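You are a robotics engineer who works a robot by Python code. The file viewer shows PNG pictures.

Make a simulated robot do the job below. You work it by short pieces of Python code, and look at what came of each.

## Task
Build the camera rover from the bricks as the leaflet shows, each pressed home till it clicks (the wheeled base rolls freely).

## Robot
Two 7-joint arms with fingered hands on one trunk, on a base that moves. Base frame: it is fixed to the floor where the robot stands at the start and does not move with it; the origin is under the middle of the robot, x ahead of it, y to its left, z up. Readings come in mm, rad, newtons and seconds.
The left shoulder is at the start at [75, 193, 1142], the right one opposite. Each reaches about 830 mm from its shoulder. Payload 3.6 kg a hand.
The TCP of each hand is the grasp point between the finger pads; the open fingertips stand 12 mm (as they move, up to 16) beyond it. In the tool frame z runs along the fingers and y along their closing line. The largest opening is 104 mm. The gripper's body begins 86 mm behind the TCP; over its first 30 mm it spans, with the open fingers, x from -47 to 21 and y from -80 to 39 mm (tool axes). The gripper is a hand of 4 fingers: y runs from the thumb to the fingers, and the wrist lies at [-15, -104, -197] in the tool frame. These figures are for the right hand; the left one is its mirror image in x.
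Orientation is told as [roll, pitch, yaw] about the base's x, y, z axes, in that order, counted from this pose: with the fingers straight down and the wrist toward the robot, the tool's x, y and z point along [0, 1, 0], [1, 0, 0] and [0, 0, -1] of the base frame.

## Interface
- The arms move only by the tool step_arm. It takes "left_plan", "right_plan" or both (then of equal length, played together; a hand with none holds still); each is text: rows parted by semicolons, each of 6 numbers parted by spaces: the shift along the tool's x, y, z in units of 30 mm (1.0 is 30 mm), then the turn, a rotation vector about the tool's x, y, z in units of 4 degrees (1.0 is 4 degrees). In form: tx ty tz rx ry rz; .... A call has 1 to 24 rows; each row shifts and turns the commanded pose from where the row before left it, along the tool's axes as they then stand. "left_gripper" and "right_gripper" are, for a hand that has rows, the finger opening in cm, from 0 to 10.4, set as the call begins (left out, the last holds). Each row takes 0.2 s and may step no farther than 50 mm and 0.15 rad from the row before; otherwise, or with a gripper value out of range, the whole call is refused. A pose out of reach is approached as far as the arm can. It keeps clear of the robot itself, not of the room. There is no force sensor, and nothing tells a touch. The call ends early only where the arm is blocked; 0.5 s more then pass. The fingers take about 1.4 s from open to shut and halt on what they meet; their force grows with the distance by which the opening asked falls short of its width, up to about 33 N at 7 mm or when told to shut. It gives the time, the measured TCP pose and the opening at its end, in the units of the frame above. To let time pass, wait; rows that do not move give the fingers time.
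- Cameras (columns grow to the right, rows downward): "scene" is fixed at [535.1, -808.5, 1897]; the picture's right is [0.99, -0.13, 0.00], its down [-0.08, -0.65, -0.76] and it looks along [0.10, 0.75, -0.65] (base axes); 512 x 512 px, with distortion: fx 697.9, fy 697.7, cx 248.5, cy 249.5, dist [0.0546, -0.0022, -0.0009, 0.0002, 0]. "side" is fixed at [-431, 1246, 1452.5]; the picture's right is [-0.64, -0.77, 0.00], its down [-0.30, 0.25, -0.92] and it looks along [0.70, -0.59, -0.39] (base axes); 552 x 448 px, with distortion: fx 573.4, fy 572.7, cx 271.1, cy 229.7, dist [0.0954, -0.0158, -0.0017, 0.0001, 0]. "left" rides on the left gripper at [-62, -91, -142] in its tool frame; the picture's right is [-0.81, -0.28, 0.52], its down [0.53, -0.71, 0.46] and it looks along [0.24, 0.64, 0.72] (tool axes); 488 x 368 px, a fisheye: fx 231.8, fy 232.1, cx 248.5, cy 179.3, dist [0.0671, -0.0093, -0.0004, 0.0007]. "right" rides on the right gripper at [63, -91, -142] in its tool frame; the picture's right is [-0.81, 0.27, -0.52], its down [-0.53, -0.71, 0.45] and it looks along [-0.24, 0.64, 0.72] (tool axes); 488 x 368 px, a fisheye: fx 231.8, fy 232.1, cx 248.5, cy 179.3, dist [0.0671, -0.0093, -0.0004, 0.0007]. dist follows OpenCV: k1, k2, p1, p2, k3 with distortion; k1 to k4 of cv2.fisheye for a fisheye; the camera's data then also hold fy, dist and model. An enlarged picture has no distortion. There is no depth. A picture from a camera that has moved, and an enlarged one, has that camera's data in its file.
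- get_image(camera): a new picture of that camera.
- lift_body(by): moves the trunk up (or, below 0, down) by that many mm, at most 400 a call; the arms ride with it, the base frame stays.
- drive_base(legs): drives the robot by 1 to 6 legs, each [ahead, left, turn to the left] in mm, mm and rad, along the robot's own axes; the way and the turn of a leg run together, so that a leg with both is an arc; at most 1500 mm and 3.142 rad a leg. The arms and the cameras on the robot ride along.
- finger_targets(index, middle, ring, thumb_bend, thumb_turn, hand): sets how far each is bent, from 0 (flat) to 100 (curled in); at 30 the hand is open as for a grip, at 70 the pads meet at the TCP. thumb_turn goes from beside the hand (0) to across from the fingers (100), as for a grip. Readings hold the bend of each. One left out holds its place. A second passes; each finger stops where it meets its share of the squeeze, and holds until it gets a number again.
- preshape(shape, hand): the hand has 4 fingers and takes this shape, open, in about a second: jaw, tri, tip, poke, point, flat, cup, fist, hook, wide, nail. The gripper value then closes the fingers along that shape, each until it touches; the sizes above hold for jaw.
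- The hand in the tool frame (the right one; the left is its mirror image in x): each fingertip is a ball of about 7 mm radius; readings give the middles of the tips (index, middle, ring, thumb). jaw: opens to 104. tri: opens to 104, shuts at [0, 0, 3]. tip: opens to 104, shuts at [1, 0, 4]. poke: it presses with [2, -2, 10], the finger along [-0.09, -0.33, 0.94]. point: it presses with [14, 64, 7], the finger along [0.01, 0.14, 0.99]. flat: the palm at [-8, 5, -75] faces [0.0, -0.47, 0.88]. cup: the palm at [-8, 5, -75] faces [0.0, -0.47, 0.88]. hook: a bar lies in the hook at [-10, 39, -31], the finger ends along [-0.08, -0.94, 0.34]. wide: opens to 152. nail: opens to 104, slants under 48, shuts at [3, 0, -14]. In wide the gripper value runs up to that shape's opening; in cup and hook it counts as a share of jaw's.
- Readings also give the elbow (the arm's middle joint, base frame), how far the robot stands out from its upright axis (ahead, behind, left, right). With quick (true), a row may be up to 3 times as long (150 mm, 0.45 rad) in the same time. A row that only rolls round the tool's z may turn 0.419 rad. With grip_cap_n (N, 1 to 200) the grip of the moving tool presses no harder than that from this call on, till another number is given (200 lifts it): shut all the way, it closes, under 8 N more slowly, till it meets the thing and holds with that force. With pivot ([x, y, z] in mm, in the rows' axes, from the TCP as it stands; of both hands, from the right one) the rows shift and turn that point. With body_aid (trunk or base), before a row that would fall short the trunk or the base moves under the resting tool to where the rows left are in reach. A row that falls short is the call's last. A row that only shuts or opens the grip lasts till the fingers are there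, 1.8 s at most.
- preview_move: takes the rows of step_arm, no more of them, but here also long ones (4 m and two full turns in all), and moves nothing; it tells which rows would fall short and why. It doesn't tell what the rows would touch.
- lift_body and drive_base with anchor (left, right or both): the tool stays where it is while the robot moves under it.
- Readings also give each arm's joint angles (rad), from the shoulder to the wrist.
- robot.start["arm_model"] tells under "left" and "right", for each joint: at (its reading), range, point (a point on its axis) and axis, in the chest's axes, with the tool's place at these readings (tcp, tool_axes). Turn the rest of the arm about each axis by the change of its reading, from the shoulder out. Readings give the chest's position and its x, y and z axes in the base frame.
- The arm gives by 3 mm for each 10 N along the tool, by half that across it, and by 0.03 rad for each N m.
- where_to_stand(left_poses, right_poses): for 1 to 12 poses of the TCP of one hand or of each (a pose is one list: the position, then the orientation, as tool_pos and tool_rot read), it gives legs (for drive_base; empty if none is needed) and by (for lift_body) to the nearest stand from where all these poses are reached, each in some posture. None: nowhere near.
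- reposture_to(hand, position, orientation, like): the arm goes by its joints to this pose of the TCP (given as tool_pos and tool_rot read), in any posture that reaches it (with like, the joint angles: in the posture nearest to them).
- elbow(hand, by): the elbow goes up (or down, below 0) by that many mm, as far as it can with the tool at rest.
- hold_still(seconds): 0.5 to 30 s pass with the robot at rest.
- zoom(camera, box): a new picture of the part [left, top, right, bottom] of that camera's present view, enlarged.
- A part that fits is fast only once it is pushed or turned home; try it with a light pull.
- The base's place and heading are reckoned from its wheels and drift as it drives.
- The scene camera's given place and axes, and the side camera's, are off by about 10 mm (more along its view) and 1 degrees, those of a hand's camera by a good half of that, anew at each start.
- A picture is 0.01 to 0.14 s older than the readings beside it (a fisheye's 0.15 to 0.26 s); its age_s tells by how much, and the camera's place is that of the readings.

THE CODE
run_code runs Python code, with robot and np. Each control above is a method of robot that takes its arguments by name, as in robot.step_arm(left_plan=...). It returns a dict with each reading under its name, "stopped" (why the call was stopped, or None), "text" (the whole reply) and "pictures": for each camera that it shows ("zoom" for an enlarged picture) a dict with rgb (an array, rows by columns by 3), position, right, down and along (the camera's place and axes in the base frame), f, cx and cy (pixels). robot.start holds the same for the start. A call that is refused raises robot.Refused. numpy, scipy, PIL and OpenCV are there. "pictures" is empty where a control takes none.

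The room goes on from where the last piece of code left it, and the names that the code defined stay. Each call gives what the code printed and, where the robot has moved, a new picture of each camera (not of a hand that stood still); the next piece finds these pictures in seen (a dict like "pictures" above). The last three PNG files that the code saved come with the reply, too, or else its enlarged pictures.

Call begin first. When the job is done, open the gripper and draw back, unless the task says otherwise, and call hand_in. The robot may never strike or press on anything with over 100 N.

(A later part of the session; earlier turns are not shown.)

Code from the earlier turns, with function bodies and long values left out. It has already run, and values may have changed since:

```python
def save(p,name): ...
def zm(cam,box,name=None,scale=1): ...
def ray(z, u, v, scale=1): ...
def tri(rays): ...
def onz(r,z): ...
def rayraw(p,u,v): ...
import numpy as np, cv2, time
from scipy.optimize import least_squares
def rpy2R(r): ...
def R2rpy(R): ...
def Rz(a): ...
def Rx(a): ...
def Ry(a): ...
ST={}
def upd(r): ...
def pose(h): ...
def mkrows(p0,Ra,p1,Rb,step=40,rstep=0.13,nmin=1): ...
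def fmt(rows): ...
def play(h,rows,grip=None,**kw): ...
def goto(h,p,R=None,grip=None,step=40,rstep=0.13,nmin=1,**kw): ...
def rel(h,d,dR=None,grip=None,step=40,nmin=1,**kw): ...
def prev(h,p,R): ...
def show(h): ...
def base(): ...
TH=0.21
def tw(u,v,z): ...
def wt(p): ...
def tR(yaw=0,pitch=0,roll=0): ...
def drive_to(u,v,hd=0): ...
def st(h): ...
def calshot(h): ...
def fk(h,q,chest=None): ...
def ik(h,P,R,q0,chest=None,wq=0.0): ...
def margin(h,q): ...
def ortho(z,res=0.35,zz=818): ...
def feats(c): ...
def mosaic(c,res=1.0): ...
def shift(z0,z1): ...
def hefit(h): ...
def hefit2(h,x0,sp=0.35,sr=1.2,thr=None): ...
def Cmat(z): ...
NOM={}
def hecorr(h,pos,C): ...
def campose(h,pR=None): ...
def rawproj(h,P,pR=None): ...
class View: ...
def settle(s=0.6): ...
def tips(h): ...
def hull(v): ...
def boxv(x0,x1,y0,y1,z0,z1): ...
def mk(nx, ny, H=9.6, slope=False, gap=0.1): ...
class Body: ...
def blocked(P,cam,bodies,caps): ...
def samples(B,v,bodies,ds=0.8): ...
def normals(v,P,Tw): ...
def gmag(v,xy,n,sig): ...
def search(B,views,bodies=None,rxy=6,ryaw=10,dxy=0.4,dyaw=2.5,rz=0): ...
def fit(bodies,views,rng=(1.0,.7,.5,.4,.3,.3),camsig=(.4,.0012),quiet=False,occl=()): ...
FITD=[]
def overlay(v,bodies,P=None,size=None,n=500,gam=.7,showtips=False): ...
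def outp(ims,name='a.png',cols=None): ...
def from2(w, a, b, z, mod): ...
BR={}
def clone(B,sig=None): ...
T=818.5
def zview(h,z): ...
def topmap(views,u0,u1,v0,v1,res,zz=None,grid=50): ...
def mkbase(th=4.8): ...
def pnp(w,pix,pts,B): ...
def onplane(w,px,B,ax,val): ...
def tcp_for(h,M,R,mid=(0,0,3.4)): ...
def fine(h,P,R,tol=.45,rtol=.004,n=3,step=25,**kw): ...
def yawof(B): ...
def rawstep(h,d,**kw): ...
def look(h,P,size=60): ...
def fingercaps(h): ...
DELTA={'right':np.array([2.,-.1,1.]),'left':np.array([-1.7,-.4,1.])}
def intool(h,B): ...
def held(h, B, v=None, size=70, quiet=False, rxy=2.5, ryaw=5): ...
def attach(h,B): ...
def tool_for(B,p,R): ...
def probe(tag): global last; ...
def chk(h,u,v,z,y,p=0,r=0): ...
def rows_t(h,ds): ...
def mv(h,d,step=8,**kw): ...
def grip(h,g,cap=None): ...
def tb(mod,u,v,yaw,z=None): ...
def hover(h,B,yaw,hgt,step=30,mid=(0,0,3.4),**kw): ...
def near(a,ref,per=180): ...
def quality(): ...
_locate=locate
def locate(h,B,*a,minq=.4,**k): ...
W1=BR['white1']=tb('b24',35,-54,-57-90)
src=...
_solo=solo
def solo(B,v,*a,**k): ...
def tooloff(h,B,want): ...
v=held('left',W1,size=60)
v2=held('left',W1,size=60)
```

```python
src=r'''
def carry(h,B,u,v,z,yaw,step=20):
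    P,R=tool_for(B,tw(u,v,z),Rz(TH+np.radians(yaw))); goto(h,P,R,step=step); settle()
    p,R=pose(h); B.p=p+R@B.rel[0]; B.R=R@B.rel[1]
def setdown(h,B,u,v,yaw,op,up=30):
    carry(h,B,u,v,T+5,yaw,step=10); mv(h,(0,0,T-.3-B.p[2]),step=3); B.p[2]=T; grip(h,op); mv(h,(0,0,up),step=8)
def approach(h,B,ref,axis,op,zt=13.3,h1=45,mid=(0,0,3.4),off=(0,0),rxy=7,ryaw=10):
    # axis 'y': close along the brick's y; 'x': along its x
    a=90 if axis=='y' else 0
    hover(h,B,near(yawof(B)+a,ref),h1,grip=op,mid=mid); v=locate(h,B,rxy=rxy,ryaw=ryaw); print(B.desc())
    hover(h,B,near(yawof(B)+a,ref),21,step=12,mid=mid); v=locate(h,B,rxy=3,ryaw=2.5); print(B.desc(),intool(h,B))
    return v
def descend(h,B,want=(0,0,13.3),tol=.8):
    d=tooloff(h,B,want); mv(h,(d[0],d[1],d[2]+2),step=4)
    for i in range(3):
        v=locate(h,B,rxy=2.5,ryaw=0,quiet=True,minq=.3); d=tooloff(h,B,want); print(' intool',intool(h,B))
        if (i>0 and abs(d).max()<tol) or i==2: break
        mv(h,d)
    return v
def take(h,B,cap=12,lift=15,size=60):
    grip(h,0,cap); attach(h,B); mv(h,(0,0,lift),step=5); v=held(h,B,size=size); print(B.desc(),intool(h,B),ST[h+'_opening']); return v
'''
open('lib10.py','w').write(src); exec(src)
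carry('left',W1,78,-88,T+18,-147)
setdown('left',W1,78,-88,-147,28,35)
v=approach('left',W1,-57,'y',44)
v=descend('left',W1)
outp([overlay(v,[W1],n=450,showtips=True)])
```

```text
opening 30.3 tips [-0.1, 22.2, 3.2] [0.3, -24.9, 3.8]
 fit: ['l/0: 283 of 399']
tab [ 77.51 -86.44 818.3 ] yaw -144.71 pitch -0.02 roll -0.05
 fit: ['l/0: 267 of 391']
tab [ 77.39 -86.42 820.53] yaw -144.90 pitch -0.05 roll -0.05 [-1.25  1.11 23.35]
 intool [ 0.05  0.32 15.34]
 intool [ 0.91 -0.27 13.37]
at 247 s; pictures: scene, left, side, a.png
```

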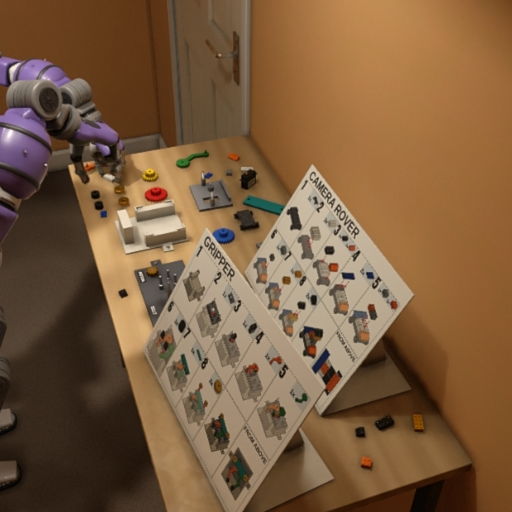

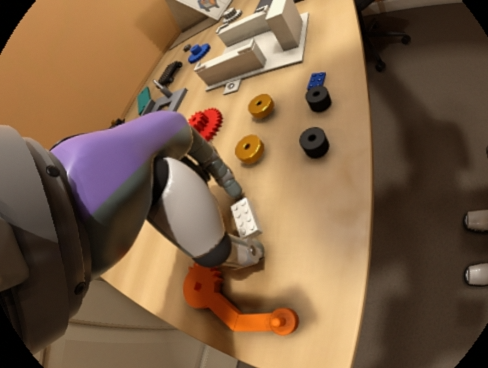

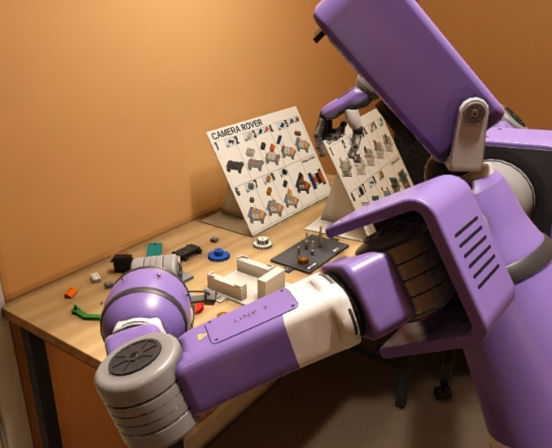

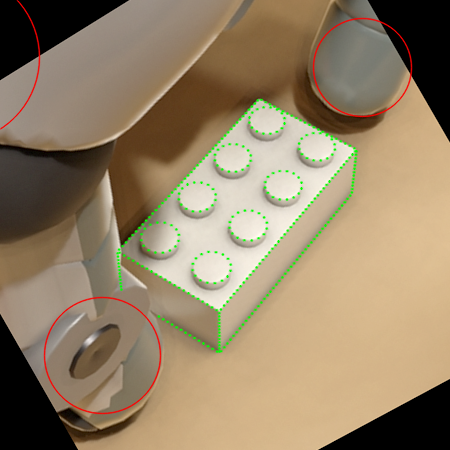

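```python
v=take('left',W1); outp([overlay(v,[W1],n=400)])
mv('left',(0,0,70),step=20); goto('left',tw(50,-60,980),tR(-20),step=25)
goto('right',tw(0,-460,1110),tR(20))
drive_to(-230,-330,0); st('left');st('right')
for a in [(370,-380,845,0),(370,-356,835,-90),(443,-164,830,-23),(428,-90,830,-58)]: chk('left',*a)
```

```text
opening 25.5 tips [0.6, 19.9, 3.3] [0.4, -22.5, 3.0]
 fit: ['l/0: 156 of 228']
tab [ 80.12 -90.91 831.9 ] yaw -147.29 pitch 6.03 roll 15.89 [ 1.79  5.25 15.68] 17.6
base [97.0, 493.7, 0.206] chest [154.3, 506.5, 1148.6] travel [-372.0, 164.0] out [519.0, 267.0, 537.0, 552.0]
left tab [ 242.83 -149.71  977.9 ] ypr [-20.28  -0.23  -0.11] open 0.0 elb [  -1.81  136.37 1103.9 ] q [1.794, 1.148, -1.082, 2.271, 1.176, -1.325, 0.749]
right tab [ 191.61 -549.72 1109.  ] ypr [19.88  0.06  0.  ] open 45.2 elb [ -26.21 -809.42 1150.4 ] q [2.042, 1.225, -0.836, 2.25, 1.583, -1.607, 0.665]
left (370, -380, 845, 0, 0, 0) err 0.0 q [ 1.72  0.2  -1.36  1.46  0.58 -1.43  1.23] marg 0.58 elb [ 139. -105. 1030.] | every row is in reach
left (370, -356, 835, -90, 0, 0) err 0.0 q [ 1.73  0.22 -1.17  0.96  1.63 -1.22 -1.  ] marg 0.62 elb [ 141.  -96. 1036.] | every row is in reach
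left (443, -164, 830, -23, 0, 0) err 0.0 q [ 1.69  0.64 -1.22  1.27  1.1  -0.92  0.22] marg 1.04 elb [  97.   25. 1040.] | every row is in reach
left (428, -90, 830, -58, 0, 0) err 0.0 q [ 1.68  0.64 -1.06  0.88  1.67 -1.15 -0.97] marg 0.84 elb [  97.   27. 1045.] | every row is in reach
at 257 s; pictures: scene, right, left, side, a.png
```

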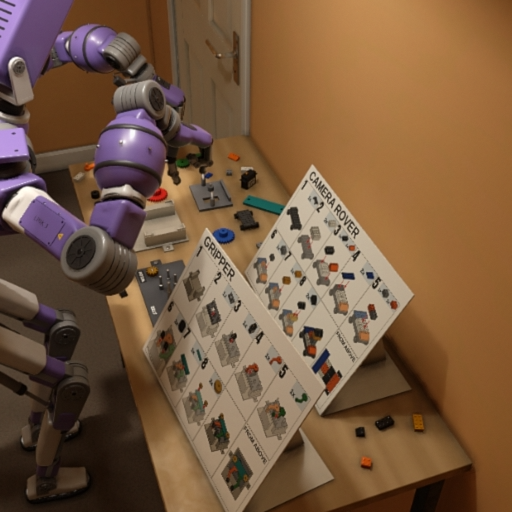

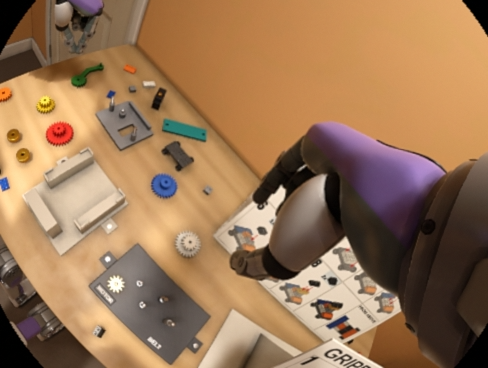

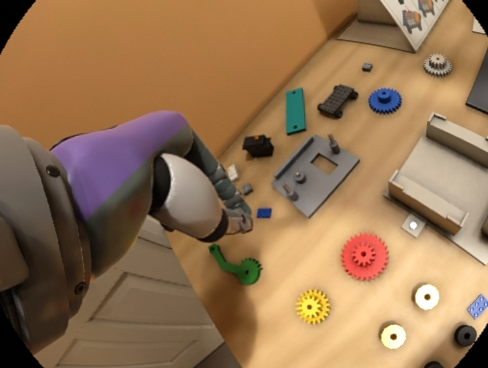

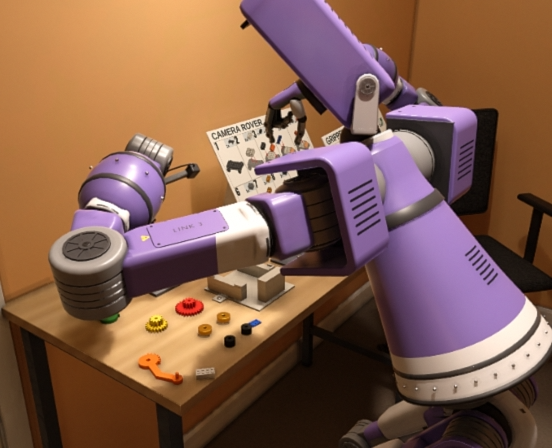

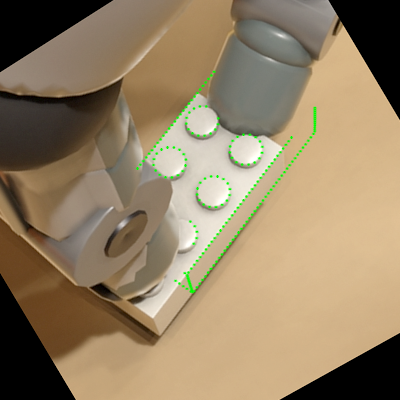

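```python
a=zm('side',[160,335,252,410])['rgb']; b=zm('scene',[45,140,130,225])['rgb']
outp([cv2.resize(a,(552,448)),cv2.resize(b,(552,552))[:448]])
```

```text
at 257 s; pictures: a.png
```

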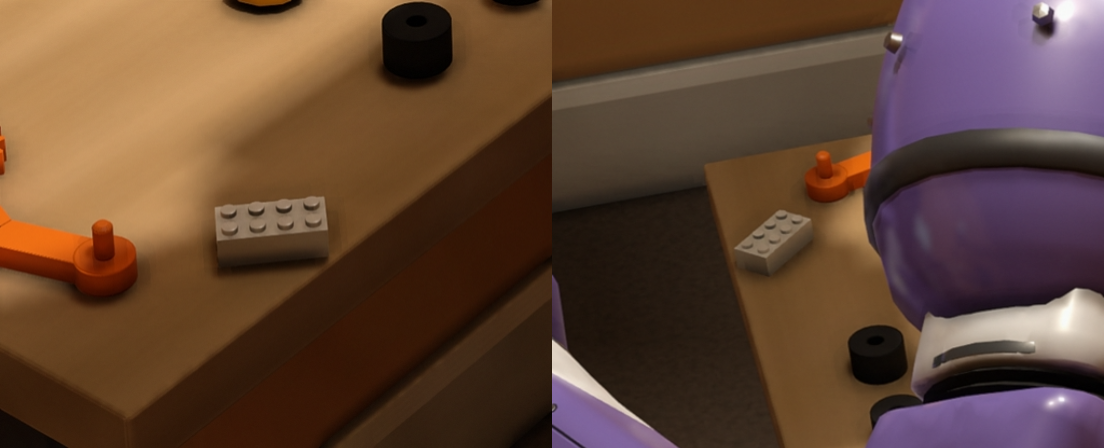

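```python
src=r'''
def obspose(h,P,az,el,dist,dt=(.25,.45,.86),roll=0):
    # tool pose whose camera sees P from direction az/el (table frame), P along tool direction dt
    az,el=np.radians([az,el]); d=Rz(TH)@np.array([np.cos(el)*np.cos(az),np.cos(el)*np.sin(az),-np.sin(el)])
    dt=np.array(dt,float); dt/=np.linalg.norm(dt)
    if h=='left': dt[0]*=-1
    s=least_squares(lambda x:tR(x[0],x[1],roll)@dt-d,[np.degrees(az),-20.],x_scale=50,xtol=1e-12); R=tR(s.x[0],s.x[1],roll)
    p=np.array(P)-d*dist-R@NOM[h][0]; return p,R,(*wt(p).round(),*s.x.round(),roll)
'''
open('lib11.py','w').write(src); exec(src)
goto('left',tw(230,-200,1080),tR(0),grip=44)
p,R,a=obspose('right',tw(230,-200,1080),90,3,250); print(a); chk('right',*a)
p,R,a=obspose('right',tw(230,-200,1080),90,3,250,dt=(.35,.65,.67)); print(a); chk('right',*a)
```

```text
(np.float64(334.0), np.float64(-303.0), np.float64(1098.0), np.float64(76.0), np.float64(-59.0), 0)
right (np.float64(334.0), np.float64(-303.0), np.float64(1098.0), np.float64(76.0), np.float64(-59.0), 0) err 0.0 q [ 1.39  0.5  -0.59  1.66  2.03 -0.76 -0.89] marg 0.83 elb [  77. -661.  979.] | every row is in reach
(np.float64(347.0), np.float64(-321.0), np.float64(1050.0), np.float64(69.0), np.float64(-43.0), 0)
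right (np.float64(347.0), np.float64(-321.0), np.float64(1050.0), np.float64(69.0), np.float64(-43.0), 0) err 0.0 q [ 1.51  0.63 -0.77  1.71  1.77 -0.74 -0.59] marg 0.81 elb [  78. -692. 1013.] | every row is in reach
at 258 s; pictures: scene, left, side
```

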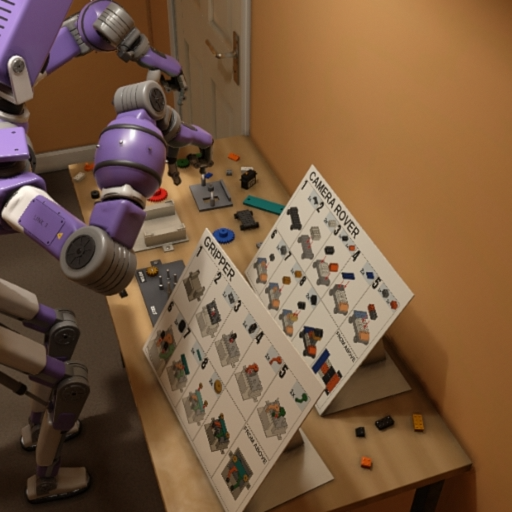

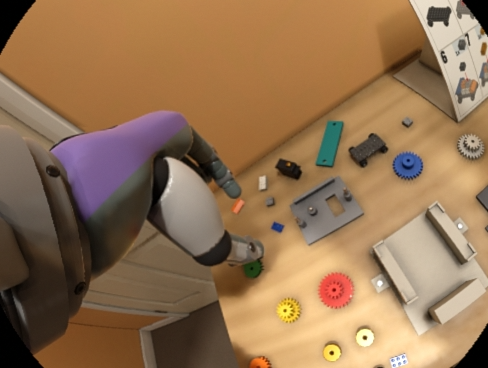

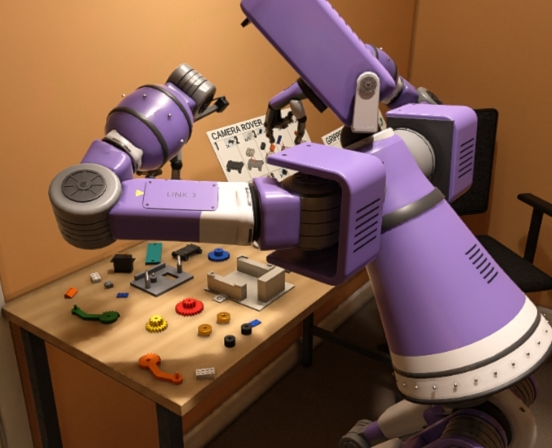

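```python
drive_to(-430,-240,0)
goto('left',tw(40,-100,1080),tR(0))
p,R,a=obspose('right',tw(40,-100,1080),90,2,250,dt=(.35,.65,.67)); chk('right',*a)
goto('right',p,R); settle(); st('right')
def sideview(h,o,size=90,n=450,c=(0,0,-12),axis='x'):
    p,R=pose(h); v=look(o,p+R@np.array(c,float),size*1.3); w=v.virt(v.P,size,n,.6); im=w.rgb
    for k in range(-40,41,10):
        for a,b in(((0,k,-50),(0,k,20)),((0,-50,k),(0,50,k))) if axis=='x' else (((k,0,-50),(k,0,20)),((-50,0,k),(50,0,k))):
            u=w.proj(p+(np.array([a,b])+DELTA[h])@R.T).round().astype(int); o_=im.copy(); cv2.line(o_,tuple(u[0]),tuple(u[1]),(255,255,0) if k==0 else (255,255,255),1); im=cv2.addWeighted(im,.7,o_,.3,0)
    for t in np.array(ST[h+'_fingertips'])[[0,3]]:
        q=p+R@(t+DELTA[h]); u=w.proj(q)[0]; cv2.circle(im,(int(u[0]),int(u[1])),int(7*w.f/np.linalg.norm(q-w.pos)),(255,0,0),1,cv2.LINE_AA)
    return im
ims=[]
for sh in('tip','nail'):
    upd(robot.preshape(shape=sh,hand='left'))
    for g in(44,32,16): grip('left',g); ims.append(sideview('left','right'))
outp(ims,cols=3)
```

```text
base [-115.9, 544.2, 0.206] chest [-60.2, 556.6, 1151.3] travel [-375.0, 161.0] out [510.0, 266.0, 479.0, 552.0]
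right (np.float64(157.0), np.float64(-220.0), np.float64(1049.0), np.float64(69.0), np.float64(-44.0), 0) err 0.0 q [ 1.52  0.6  -0.79  1.66  1.79 -0.72 -0.63] marg 0.85 elb [-117. -590. 1012.] | every row is in reach
right tab [ 158.83 -219.53 1047.3 ] ypr [ 69.44 -43.95  -0.11] open 45.2 elb [-114.26 -589.33 1013.  ] q [1.545, 0.606, -0.817, 1.644, 1.824, -0.712, -0.653]
 opening 44.4 tips [0.1, 29.6, 3.3] [-0.2, -30.0, 2.4]
 opening 31.9 tips [-0.6, 23.4, 4.9] [-0.9, -23.9, 3.0]
 opening 13.6 tips [-1.4, 14.3, 3.6] [-0.5, -16.3, 2.7]
 opening 44.3 tips [-1.2, 29.0, -14.2] [-1.1, -30.2, -14.7]
 opening 31.2 tips [-2.1, 24.2, -14.5] [-1.4, -25.0, -14.5]
 opening 16.9 tips [-3.1, 14.9, -14.7] [-3.2, -16.3, -15.0]
at 277 s; pictures: scene, right, left, side, a.png
```

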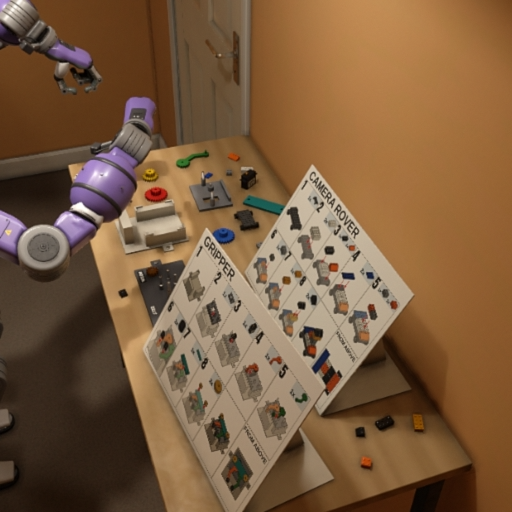

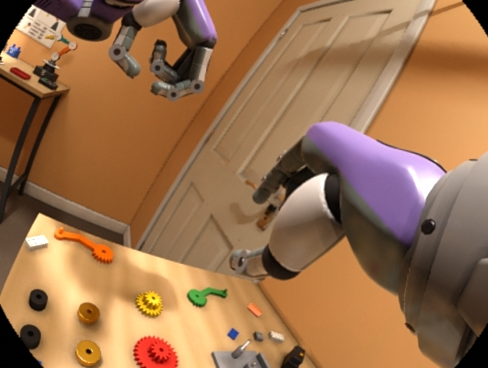

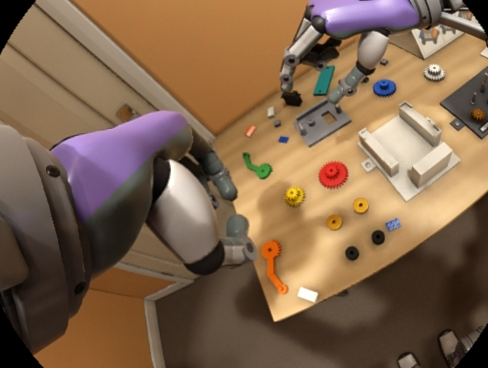

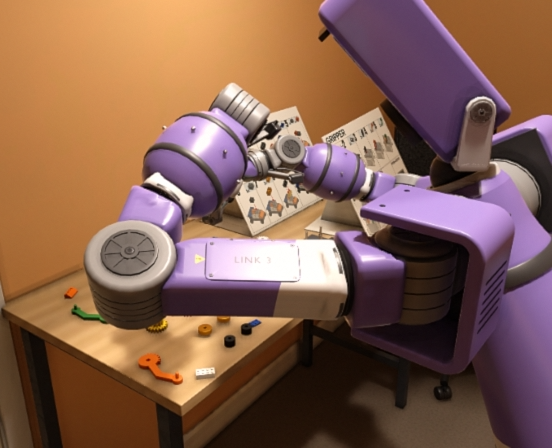

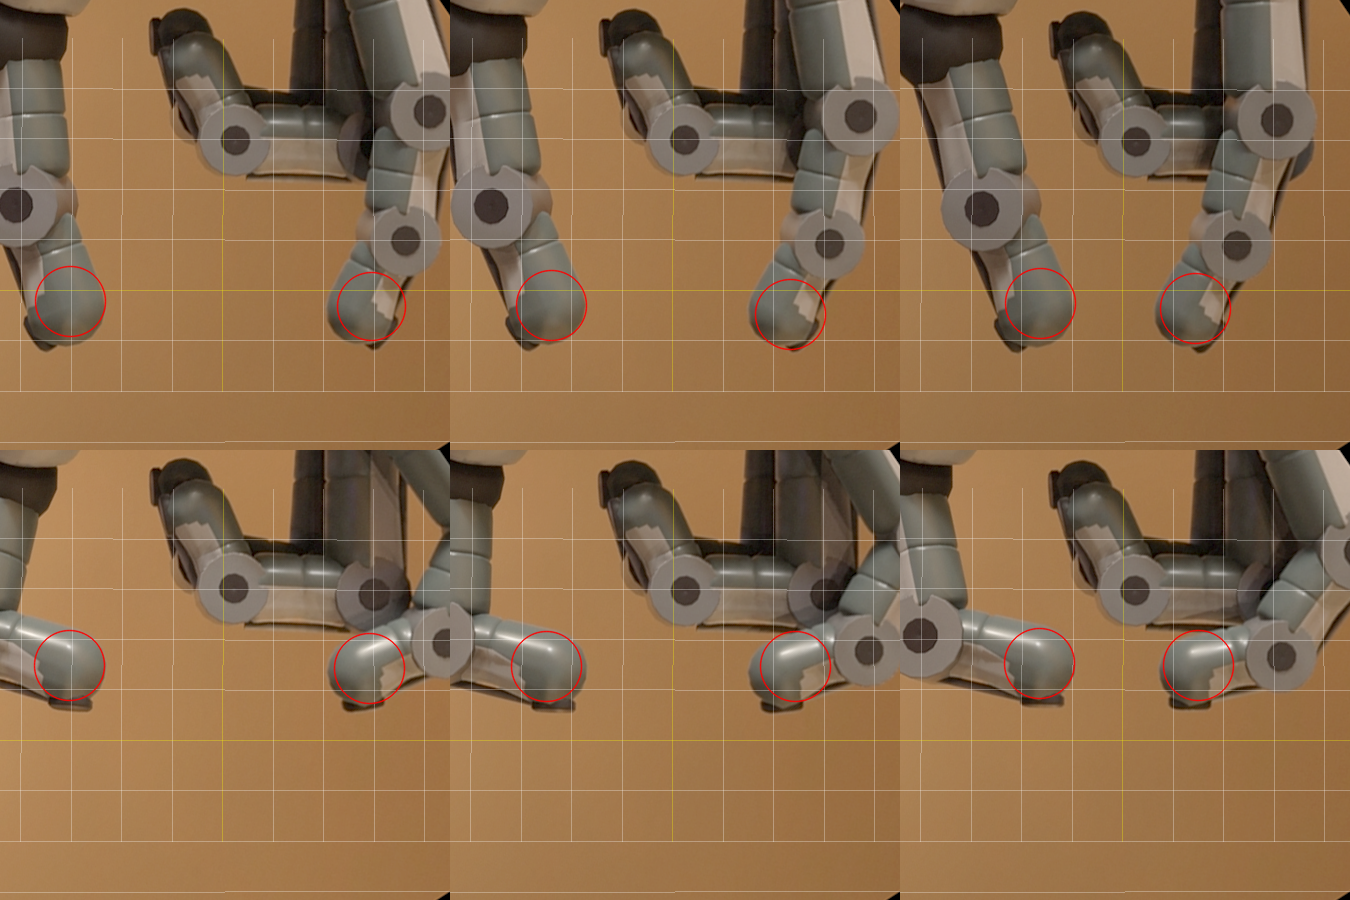

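```python
upd(robot.preshape(shape='tip',hand='left')); grip('left',28)
goto('right',tw(120,-400,1050),tR(40,-20))
goto('left',tw(30,-30,930),tR(-30)); settle()
vv2=look('left',tw(10,-60,T),200)
outp([topmap([vv2],-40,80,-130,10,0.25,T+9.6,grid=20)])
```

```text
opening 26.0 tips [0.5, 21.0, 3.9] [0.0, -22.0, 3.4]
at 285 s; pictures: scene, right, left, side, a.png
```

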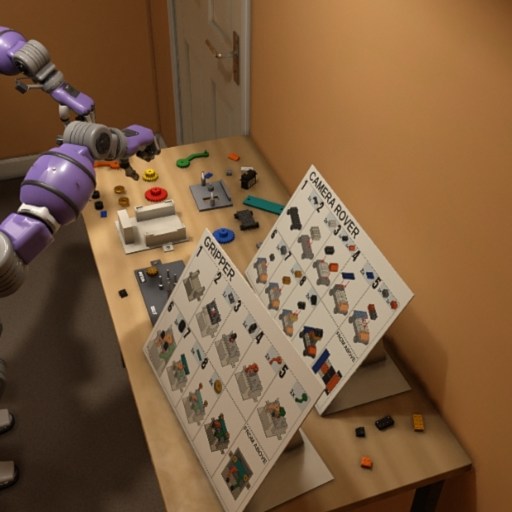

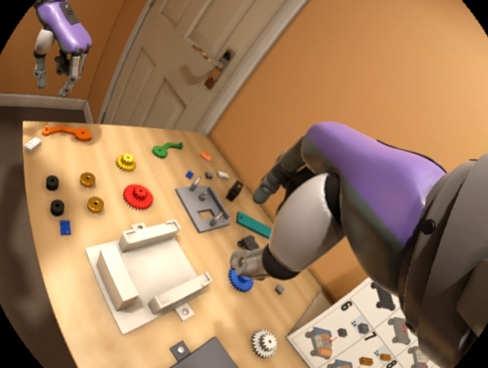

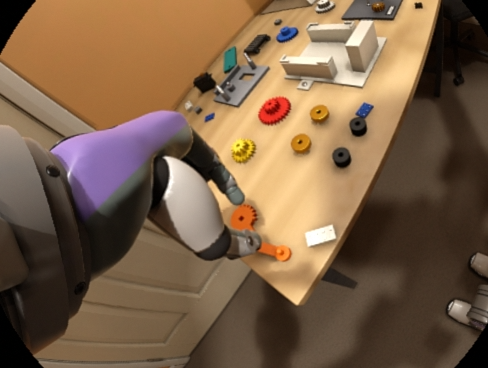

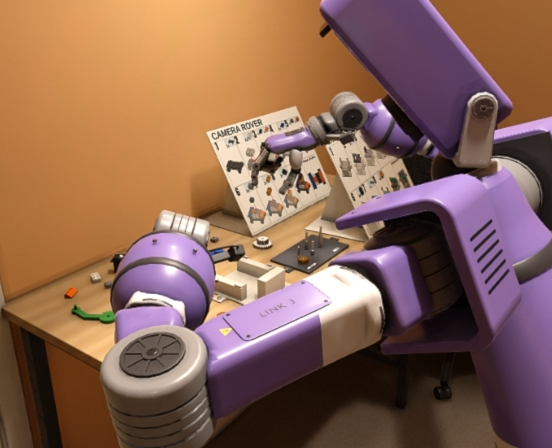

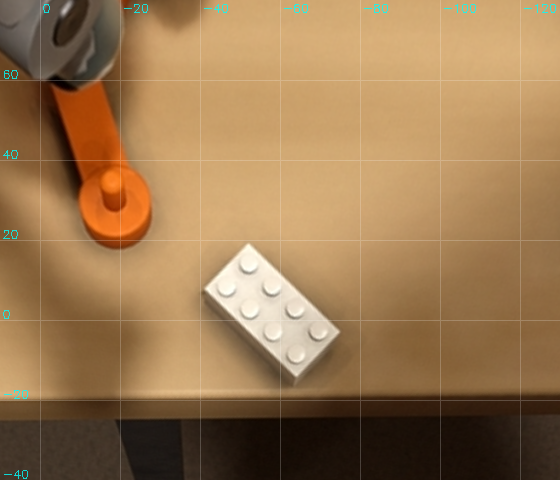

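```python
W1=BR['white1']=tb('b24',2.5,-58,-45)
v=approach('left',W1,-45,'x',27)
v=descend('left',W1)
mv('left',(0,0,-1.5)); v=locate('left',W1,rxy=2.5,ryaw=0,quiet=True,minq=.3); print(intool('left',W1))
assert abs(intool('left',W1)[:2]).max()<2 and intool('left',W1)[2]<13.5
grip('left',0,6); attach('left',W1); v2=held('left',W1,size=60); print(W1.desc(),intool('left',W1))
outp([overlay(v2,[W1],n=450)])
```

```text
fit: ['l/0: 211 of 302']
tab [  1.86 -58.57 819.21] yaw -43.68 pitch 0.05 roll 0.05
 fit: ['l/0: 257 of 366']
tab [  2.73 -58.53 820.71] yaw -43.88 pitch -0.01 roll 0.08 [-0.15  1.34 24.38]
 intool [-0.28  0.22 14.66]
 intool [-0.32  0.37 13.67]
[-0.35 -0.17 12.33]
 opening 8.7 tips [-1.0, 10.9, 5.1] [0.2, -14.7, 2.8]
 fit: ['l/0: 203 of 248']
tab [  2.36 -58.13 818.61] yaw -45.81 pitch -0.60 roll 0.12 [ 0.06 -0.73 13.28]
at 293 s; pictures: scene, left, side, a.png
```

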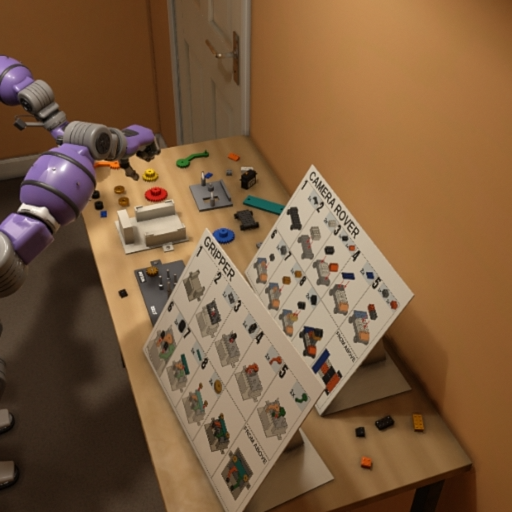

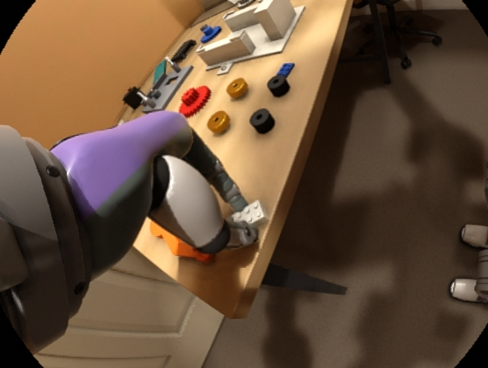

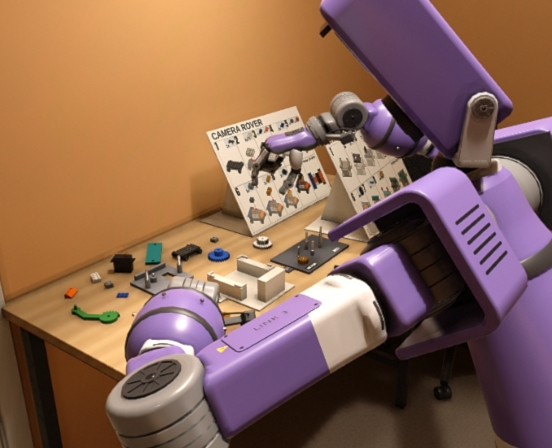

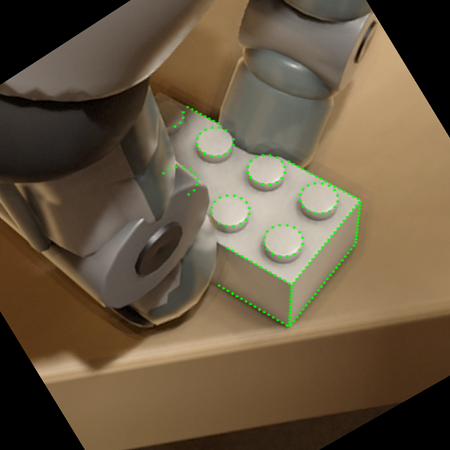

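```python
def okheld(h,B,ref,tolp=1.8,tola=5):
    d=intool(h,B)-ref; tilt=np.degrees(np.arccos(min(1,B.R[2,2]))); print(B.desc(),intool(h,B),ST[h+'_opening'],'q %.2f'%quality())
    if abs(d).max()>tolp or tilt>tola or quality()<.4: raise RuntimeError('grip changed')
ref=intool('left',W1)
try:
    mv('left',(0,0,4.5),step=2); v=held('left',W1,size=60,quiet=True); okheld('left',W1,ref)
    mv('left',(35,-25,0),step=6); v=held('left',W1,size=60,quiet=True); okheld('left',W1,ref)
    mv('left',(35,-5,0),step=6); v=held('left',W1,size=60,quiet=True); okheld('left',W1,ref)
finally: outp([overlay(v,[W1],n=450)])
```

```text
tab [  1.46 -57.9  821.33] yaw -45.84 pitch 0.09 roll -0.06 [-0.19 -1.17 12.66] 8.7 q 0.83
tab [ 34.95 -82.31 823.41] yaw -43.18 pitch 1.49 roll -0.19 [-0.88 -1.75 11.98] 9.8 q 0.78
tab [ 70.2  -87.9  822.78] yaw -43.23 pitch 1.46 roll -0.18 [-0.78 -1.53 12.31] 9.8 q 0.78
at 300 s; pictures: scene, left, side, a.png
```

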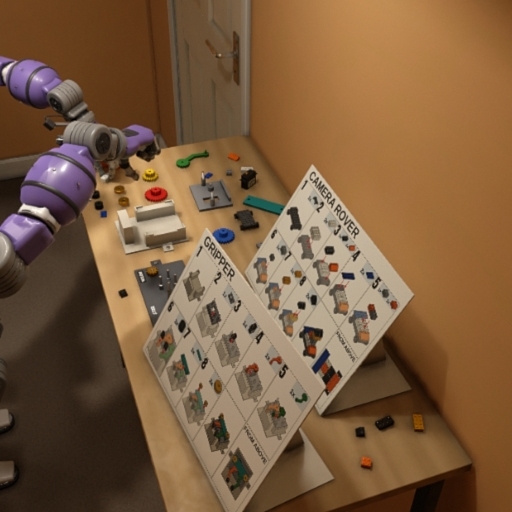

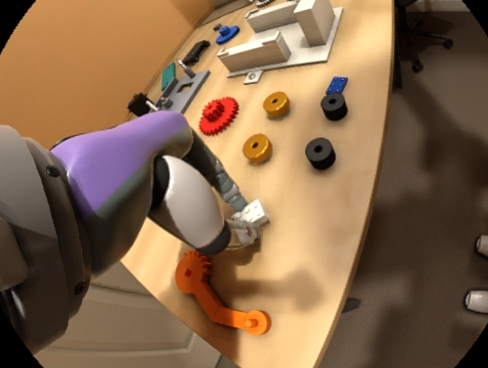

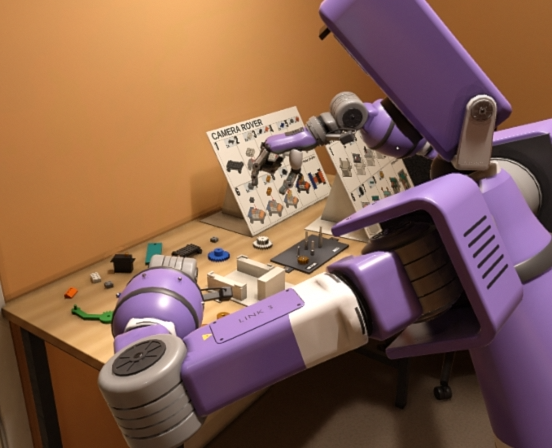

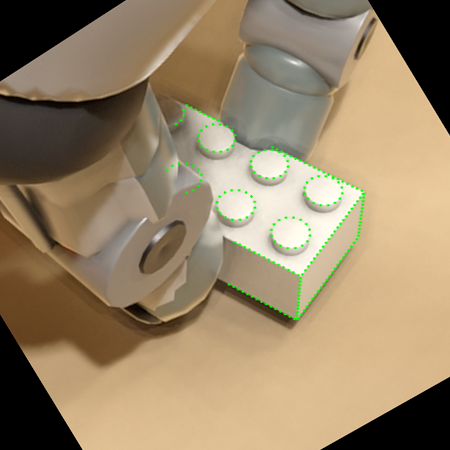

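```python
carry('left',W1,85,-85,T+25,-20,step=8); carry('left',W1,110,-90,T+70,0,step=10)
v=held('left',W1,size=60,quiet=True); okheld('left',W1,ref,2.5)
p,R,a=obspose('right',W1.p+[0,0,5],90,18,260,dt=(.35,.65,.67)); chk('right',*a)
q,e=ik('right',p,R,np.array(ST['right_joint angles']),wq=.3); pts=fk('right',q)[2]; print([wt(x).round() for x in pts[3:]])
assert pts[3:,2].min()>T+140
goto('right',p+[0,0,50],R); goto('right',p,R); settle(); st('right')
outp([sideview('left','right',60,600,c=(0,0,0))])
```

```text
tab [108.91 -90.6  886.66] yaw -1.47 pitch -0.89 roll 0.39 [-0.52 -1.61 12.58] 8.8 q 0.77
right (np.float64(222.0), np.float64(-228.0), np.float64(886.0), np.float64(68.0), np.float64(-27.0), 0) err 0.0 q [ 1.53  0.39 -0.92  1.14  1.75 -0.85 -0.94] marg 0.79 elb [ -92. -530. 1000.] | every row is in reach
[array([ -93., -526.,  997.]), array([   0., -499.,  991.]), array([ 169., -402., 1016.]), array([ 187., -356.,  991.])]
right tab [ 221.18 -227.3   886.7 ] ypr [ 68.47 -26.93  -0.23] open 45.2 elb [ -90.36 -529.5  1000.8 ] q [1.543, 0.394, -0.932, 1.141, 1.754, -0.85, -0.935]
at 307 s; pictures: scene, right, left, side, a.png
```

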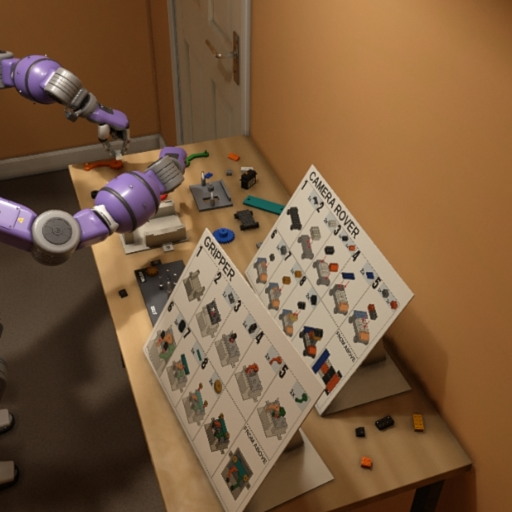

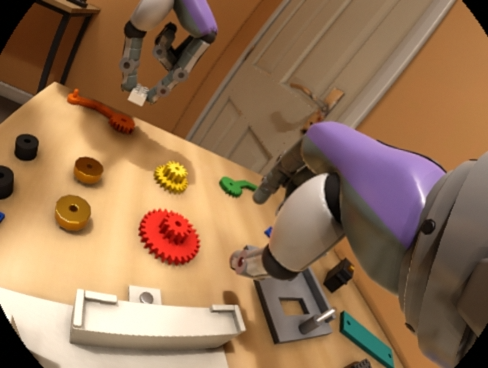

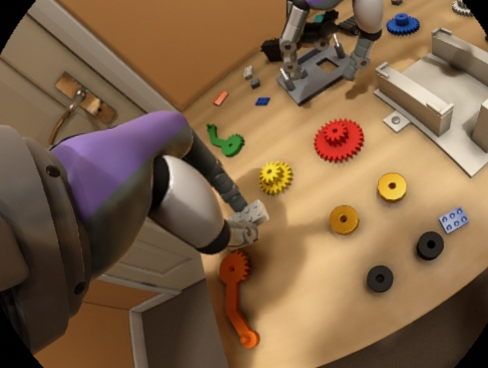

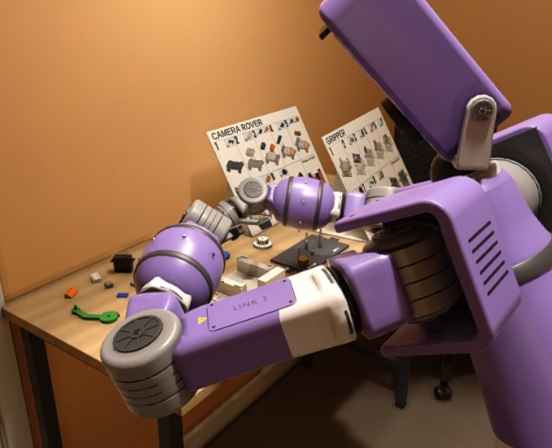

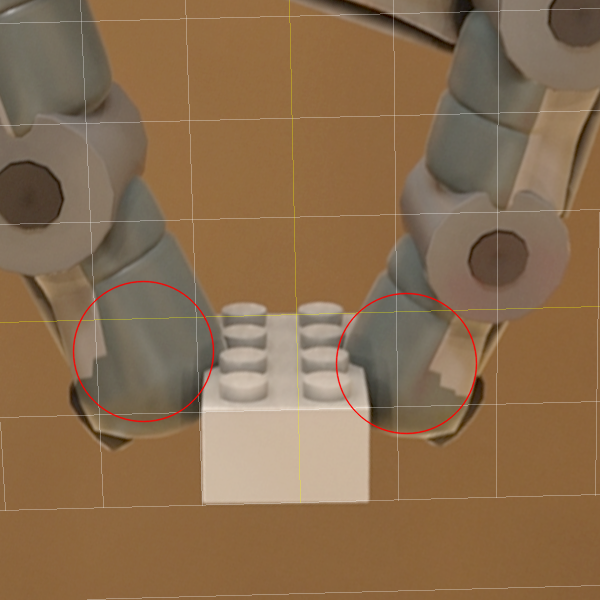

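```python
p,R=pose('right'); goto('right',p+Rz(TH)@np.array([0,-40,20.]),R)
carry('left',W1,95,-92,T+25,-40,step=10); carry('left',W1,95,-92,T+15,-85,step=10)
v=held('left',W1,size=60,quiet=True); okheld('left',W1,ref,2.5)
setdown('left',W1,95,-92,-85,28,30)
v=approach('left',W1,0,'y',44)
v=descend('left',W1)
mv('left',(0,0,-1.5)); v=locate('left',W1,rxy=2.5,ryaw=0,quiet=True,minq=.3); print(intool('left',W1))
ims=[sideview('left','right',70,450,c=(0,0,0))]
grip('left',0,5); attach('left',W1); v2=held('left',W1,size=60); print(W1.desc(),intool('left',W1))
ims+=[sideview('left','right',70,450,c=(0,0,0)),overlay(v2,[W1],n=450)]
outp(ims)
```

```text
tab [ 93.75 -92.96 834.12] yaw -84.24 pitch 1.26 roll -0.33 [-0.46 -1.41 12.38] 9.1 q 0.82
 opening 32.8 tips [-0.6, 22.2, 3.7] [-0.1, -26.4, 2.4]
 fit: ['l/0: 300 of 371']
tab [ 97.39 -90.61 819.33] yaw -85.20 pitch 0.13 roll 0.08
 fit: ['l/0: 311 of 380']
tab [ 96.29 -91.7  818.78] yaw -85.12 pitch 0.16 roll 0.07 [ 0.51  0.71 23.33]
 intool [-0.85 -0.03 16.36]
 intool [ 0.81 -0.33 12.79]
[ 0.77 -0.58 11.96]
 opening 29.3 tips [0.1, 20.5, 3.5] [-0.2, -23.2, 3.0]
 fit: ['l/0: 284 of 340']
tab [ 95.69 -90.53 819.71] yaw -85.44 pitch 0.84 roll -0.44 [ 1.28 -1.06 12.29]
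at 329 s; pictures: scene, right, left, side, a.png
```

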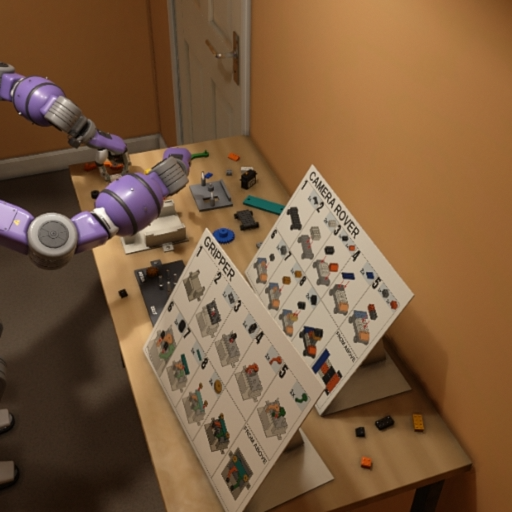

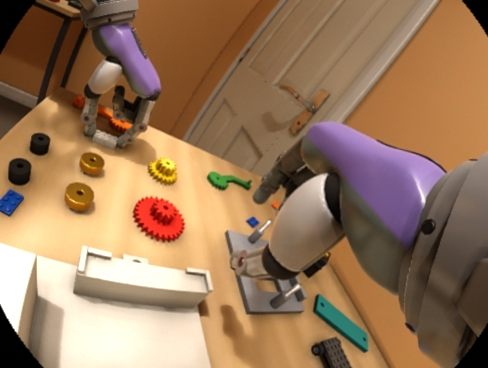

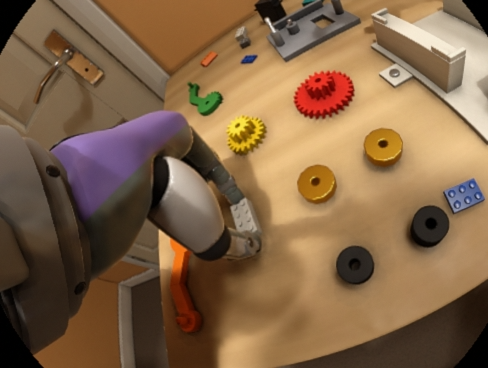

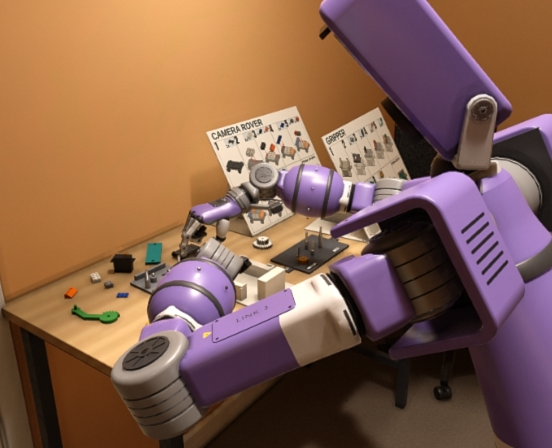

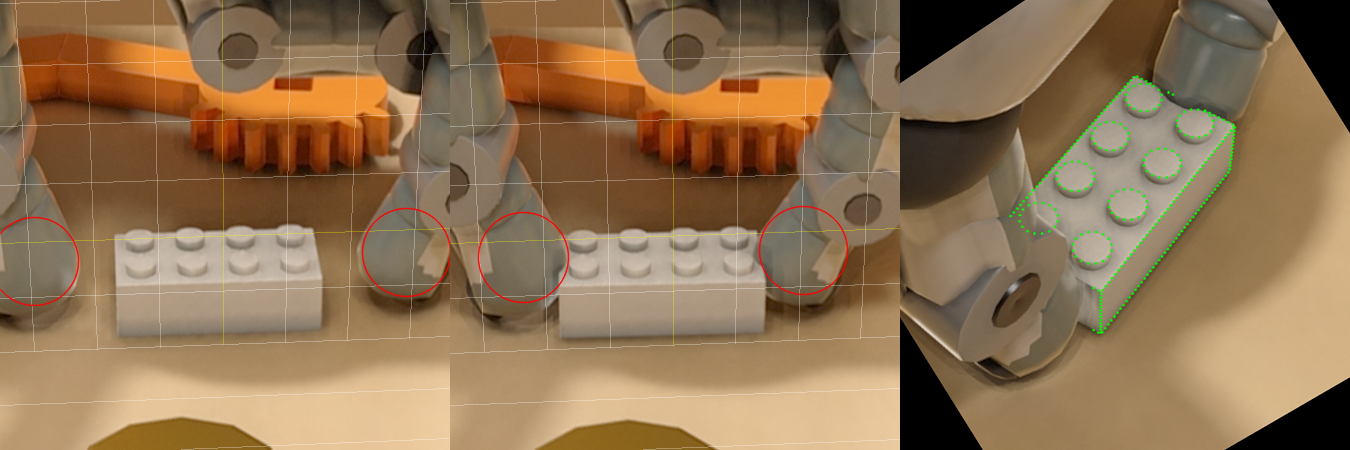

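```python
ref=intool('left',W1)
try:
    mv('left',(0,0,5),step=2); v=held('left',W1,size=60,quiet=True); okheld('left',W1,ref)
    settle(5); v=held('left',W1,size=60,quiet=True); okheld('left',W1,ref)
    play('left',rows_t('left',[(15,0,0),(-15,0,0),(0,15,0),(0,-15,0),(0,0,8),(0,0,-6)])); settle(); v=held('left',W1,size=60,quiet=True); okheld('left',W1,ref)
    settle(10); v=held('left',W1,size=60,quiet=True); okheld('left',W1,ref)
finally: outp([sideview('left','right',70,450,c=(0,0,0)),overlay(v,[W1],n=450)])
```

```text
tab [ 96.92 -91.02 824.24] yaw -85.02 pitch 0.52 roll 0.02 [ 0.91 -0.65 11.86] 27.6 q 0.83
tab [ 96.66 -90.9  824.53] yaw -85.59 pitch 0.60 roll -0.85 [ 1.05 -0.91 11.47] 28.9 q 0.79
tab [ 94.6  -90.53 825.6 ] yaw -85.69 pitch 0.64 roll -0.80 [ 1.08 -0.88 11.5 ] 28.9 q 0.83
tab [ 94.58 -90.54 825.62] yaw -85.68 pitch 0.64 roll -0.84 [ 1.07 -0.9  11.48] 28.9 q 0.82
at 347 s; pictures: scene, left, side, a.png
```

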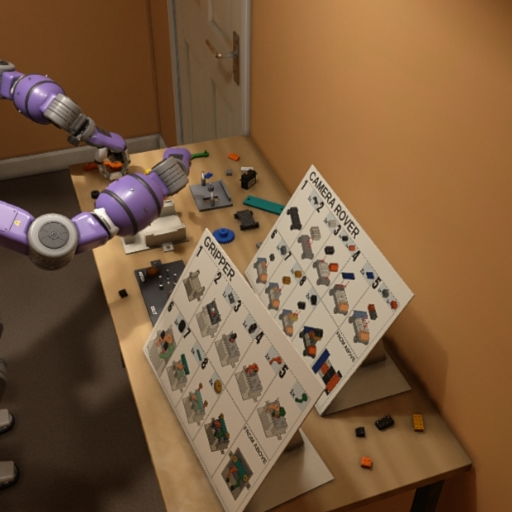

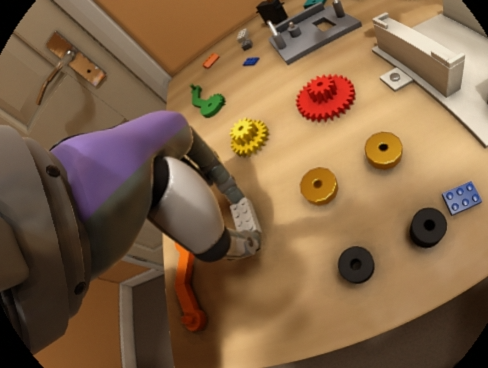

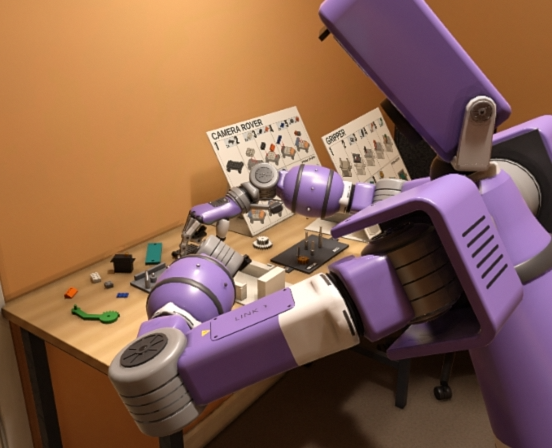

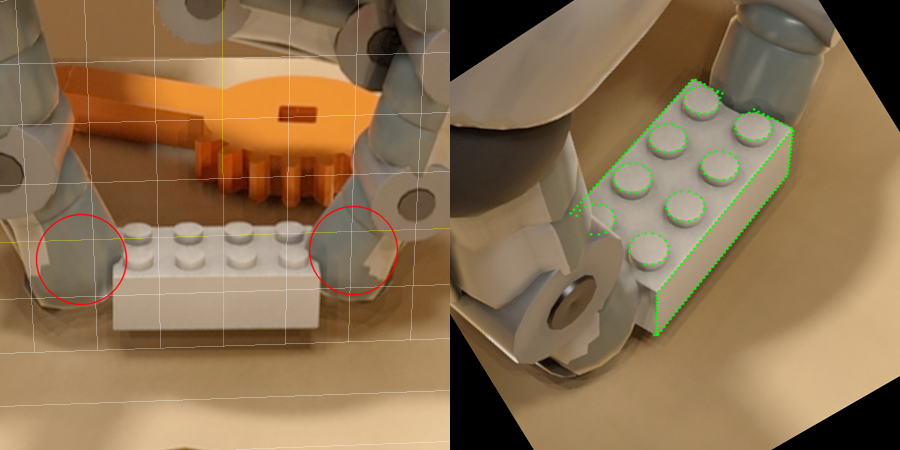

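```python
goto('right',tw(120,-380,1000),tR(50,-15)); goto('right',tw(-20,-440,1080),tR(20))
mv('left',(0,0,70),step=12); v=held('left',W1,size=60,quiet=True); okheld('left',W1,ref)
drive_to(-230,-330,0); settle(); v=held('left',W1,size=60,quiet=True); okheld('left',W1,ref)
RV=Body('base',tw(369.7,-379.6,T+16),Rz(TH-np.pi/2),sig=(20,20,20,.003,.003,.3))
carry('left',W1,360,-360,T+78,-90,step=15); carry('left',W1,370,-372,T+16+22,-90,step=10); st('left')
v=held('left',W1,size=60,quiet=True); okheld('left',W1,ref)
v=look('left',RV.p+[0,0,8],95)
outp([overlay(v,[RV,W1],n=600,gam=.55)])
```

```text
tab [ 95.41 -92.43 895.61] yaw -84.67 pitch 0.98 roll 0.43 [ 0.64 -1.26 11.7 ] 27.5 q 0.83
base [99.1, 495.7, 0.21] chest [156.4, 507.4, 1152.0] travel [-376.0, 161.0] out [572.0, 265.0, 477.0, 553.0]
tab [ 297.48 -185.54  897.15] yaw -84.84 pitch 0.82 roll 0.22 [ 0.7  -1.31 11.55] 28.4 q 0.83
left tab [ 370.99 -371.09  868.3 ] ypr [-0.23  0.34 -0.69] open 27.2 elb [ 140.4   -93.01 1035.6 ] q [1.721, 0.236, -1.307, 1.518, 0.606, -1.464, 1.203]
tab [ 369.18 -372.15  855.81] yaw -90.50 pitch 0.04 roll 0.46 [ 0.78 -1.33 11.52] 27.2 q 0.86
at 361 s; pictures: scene, right, left, side, a.png
```

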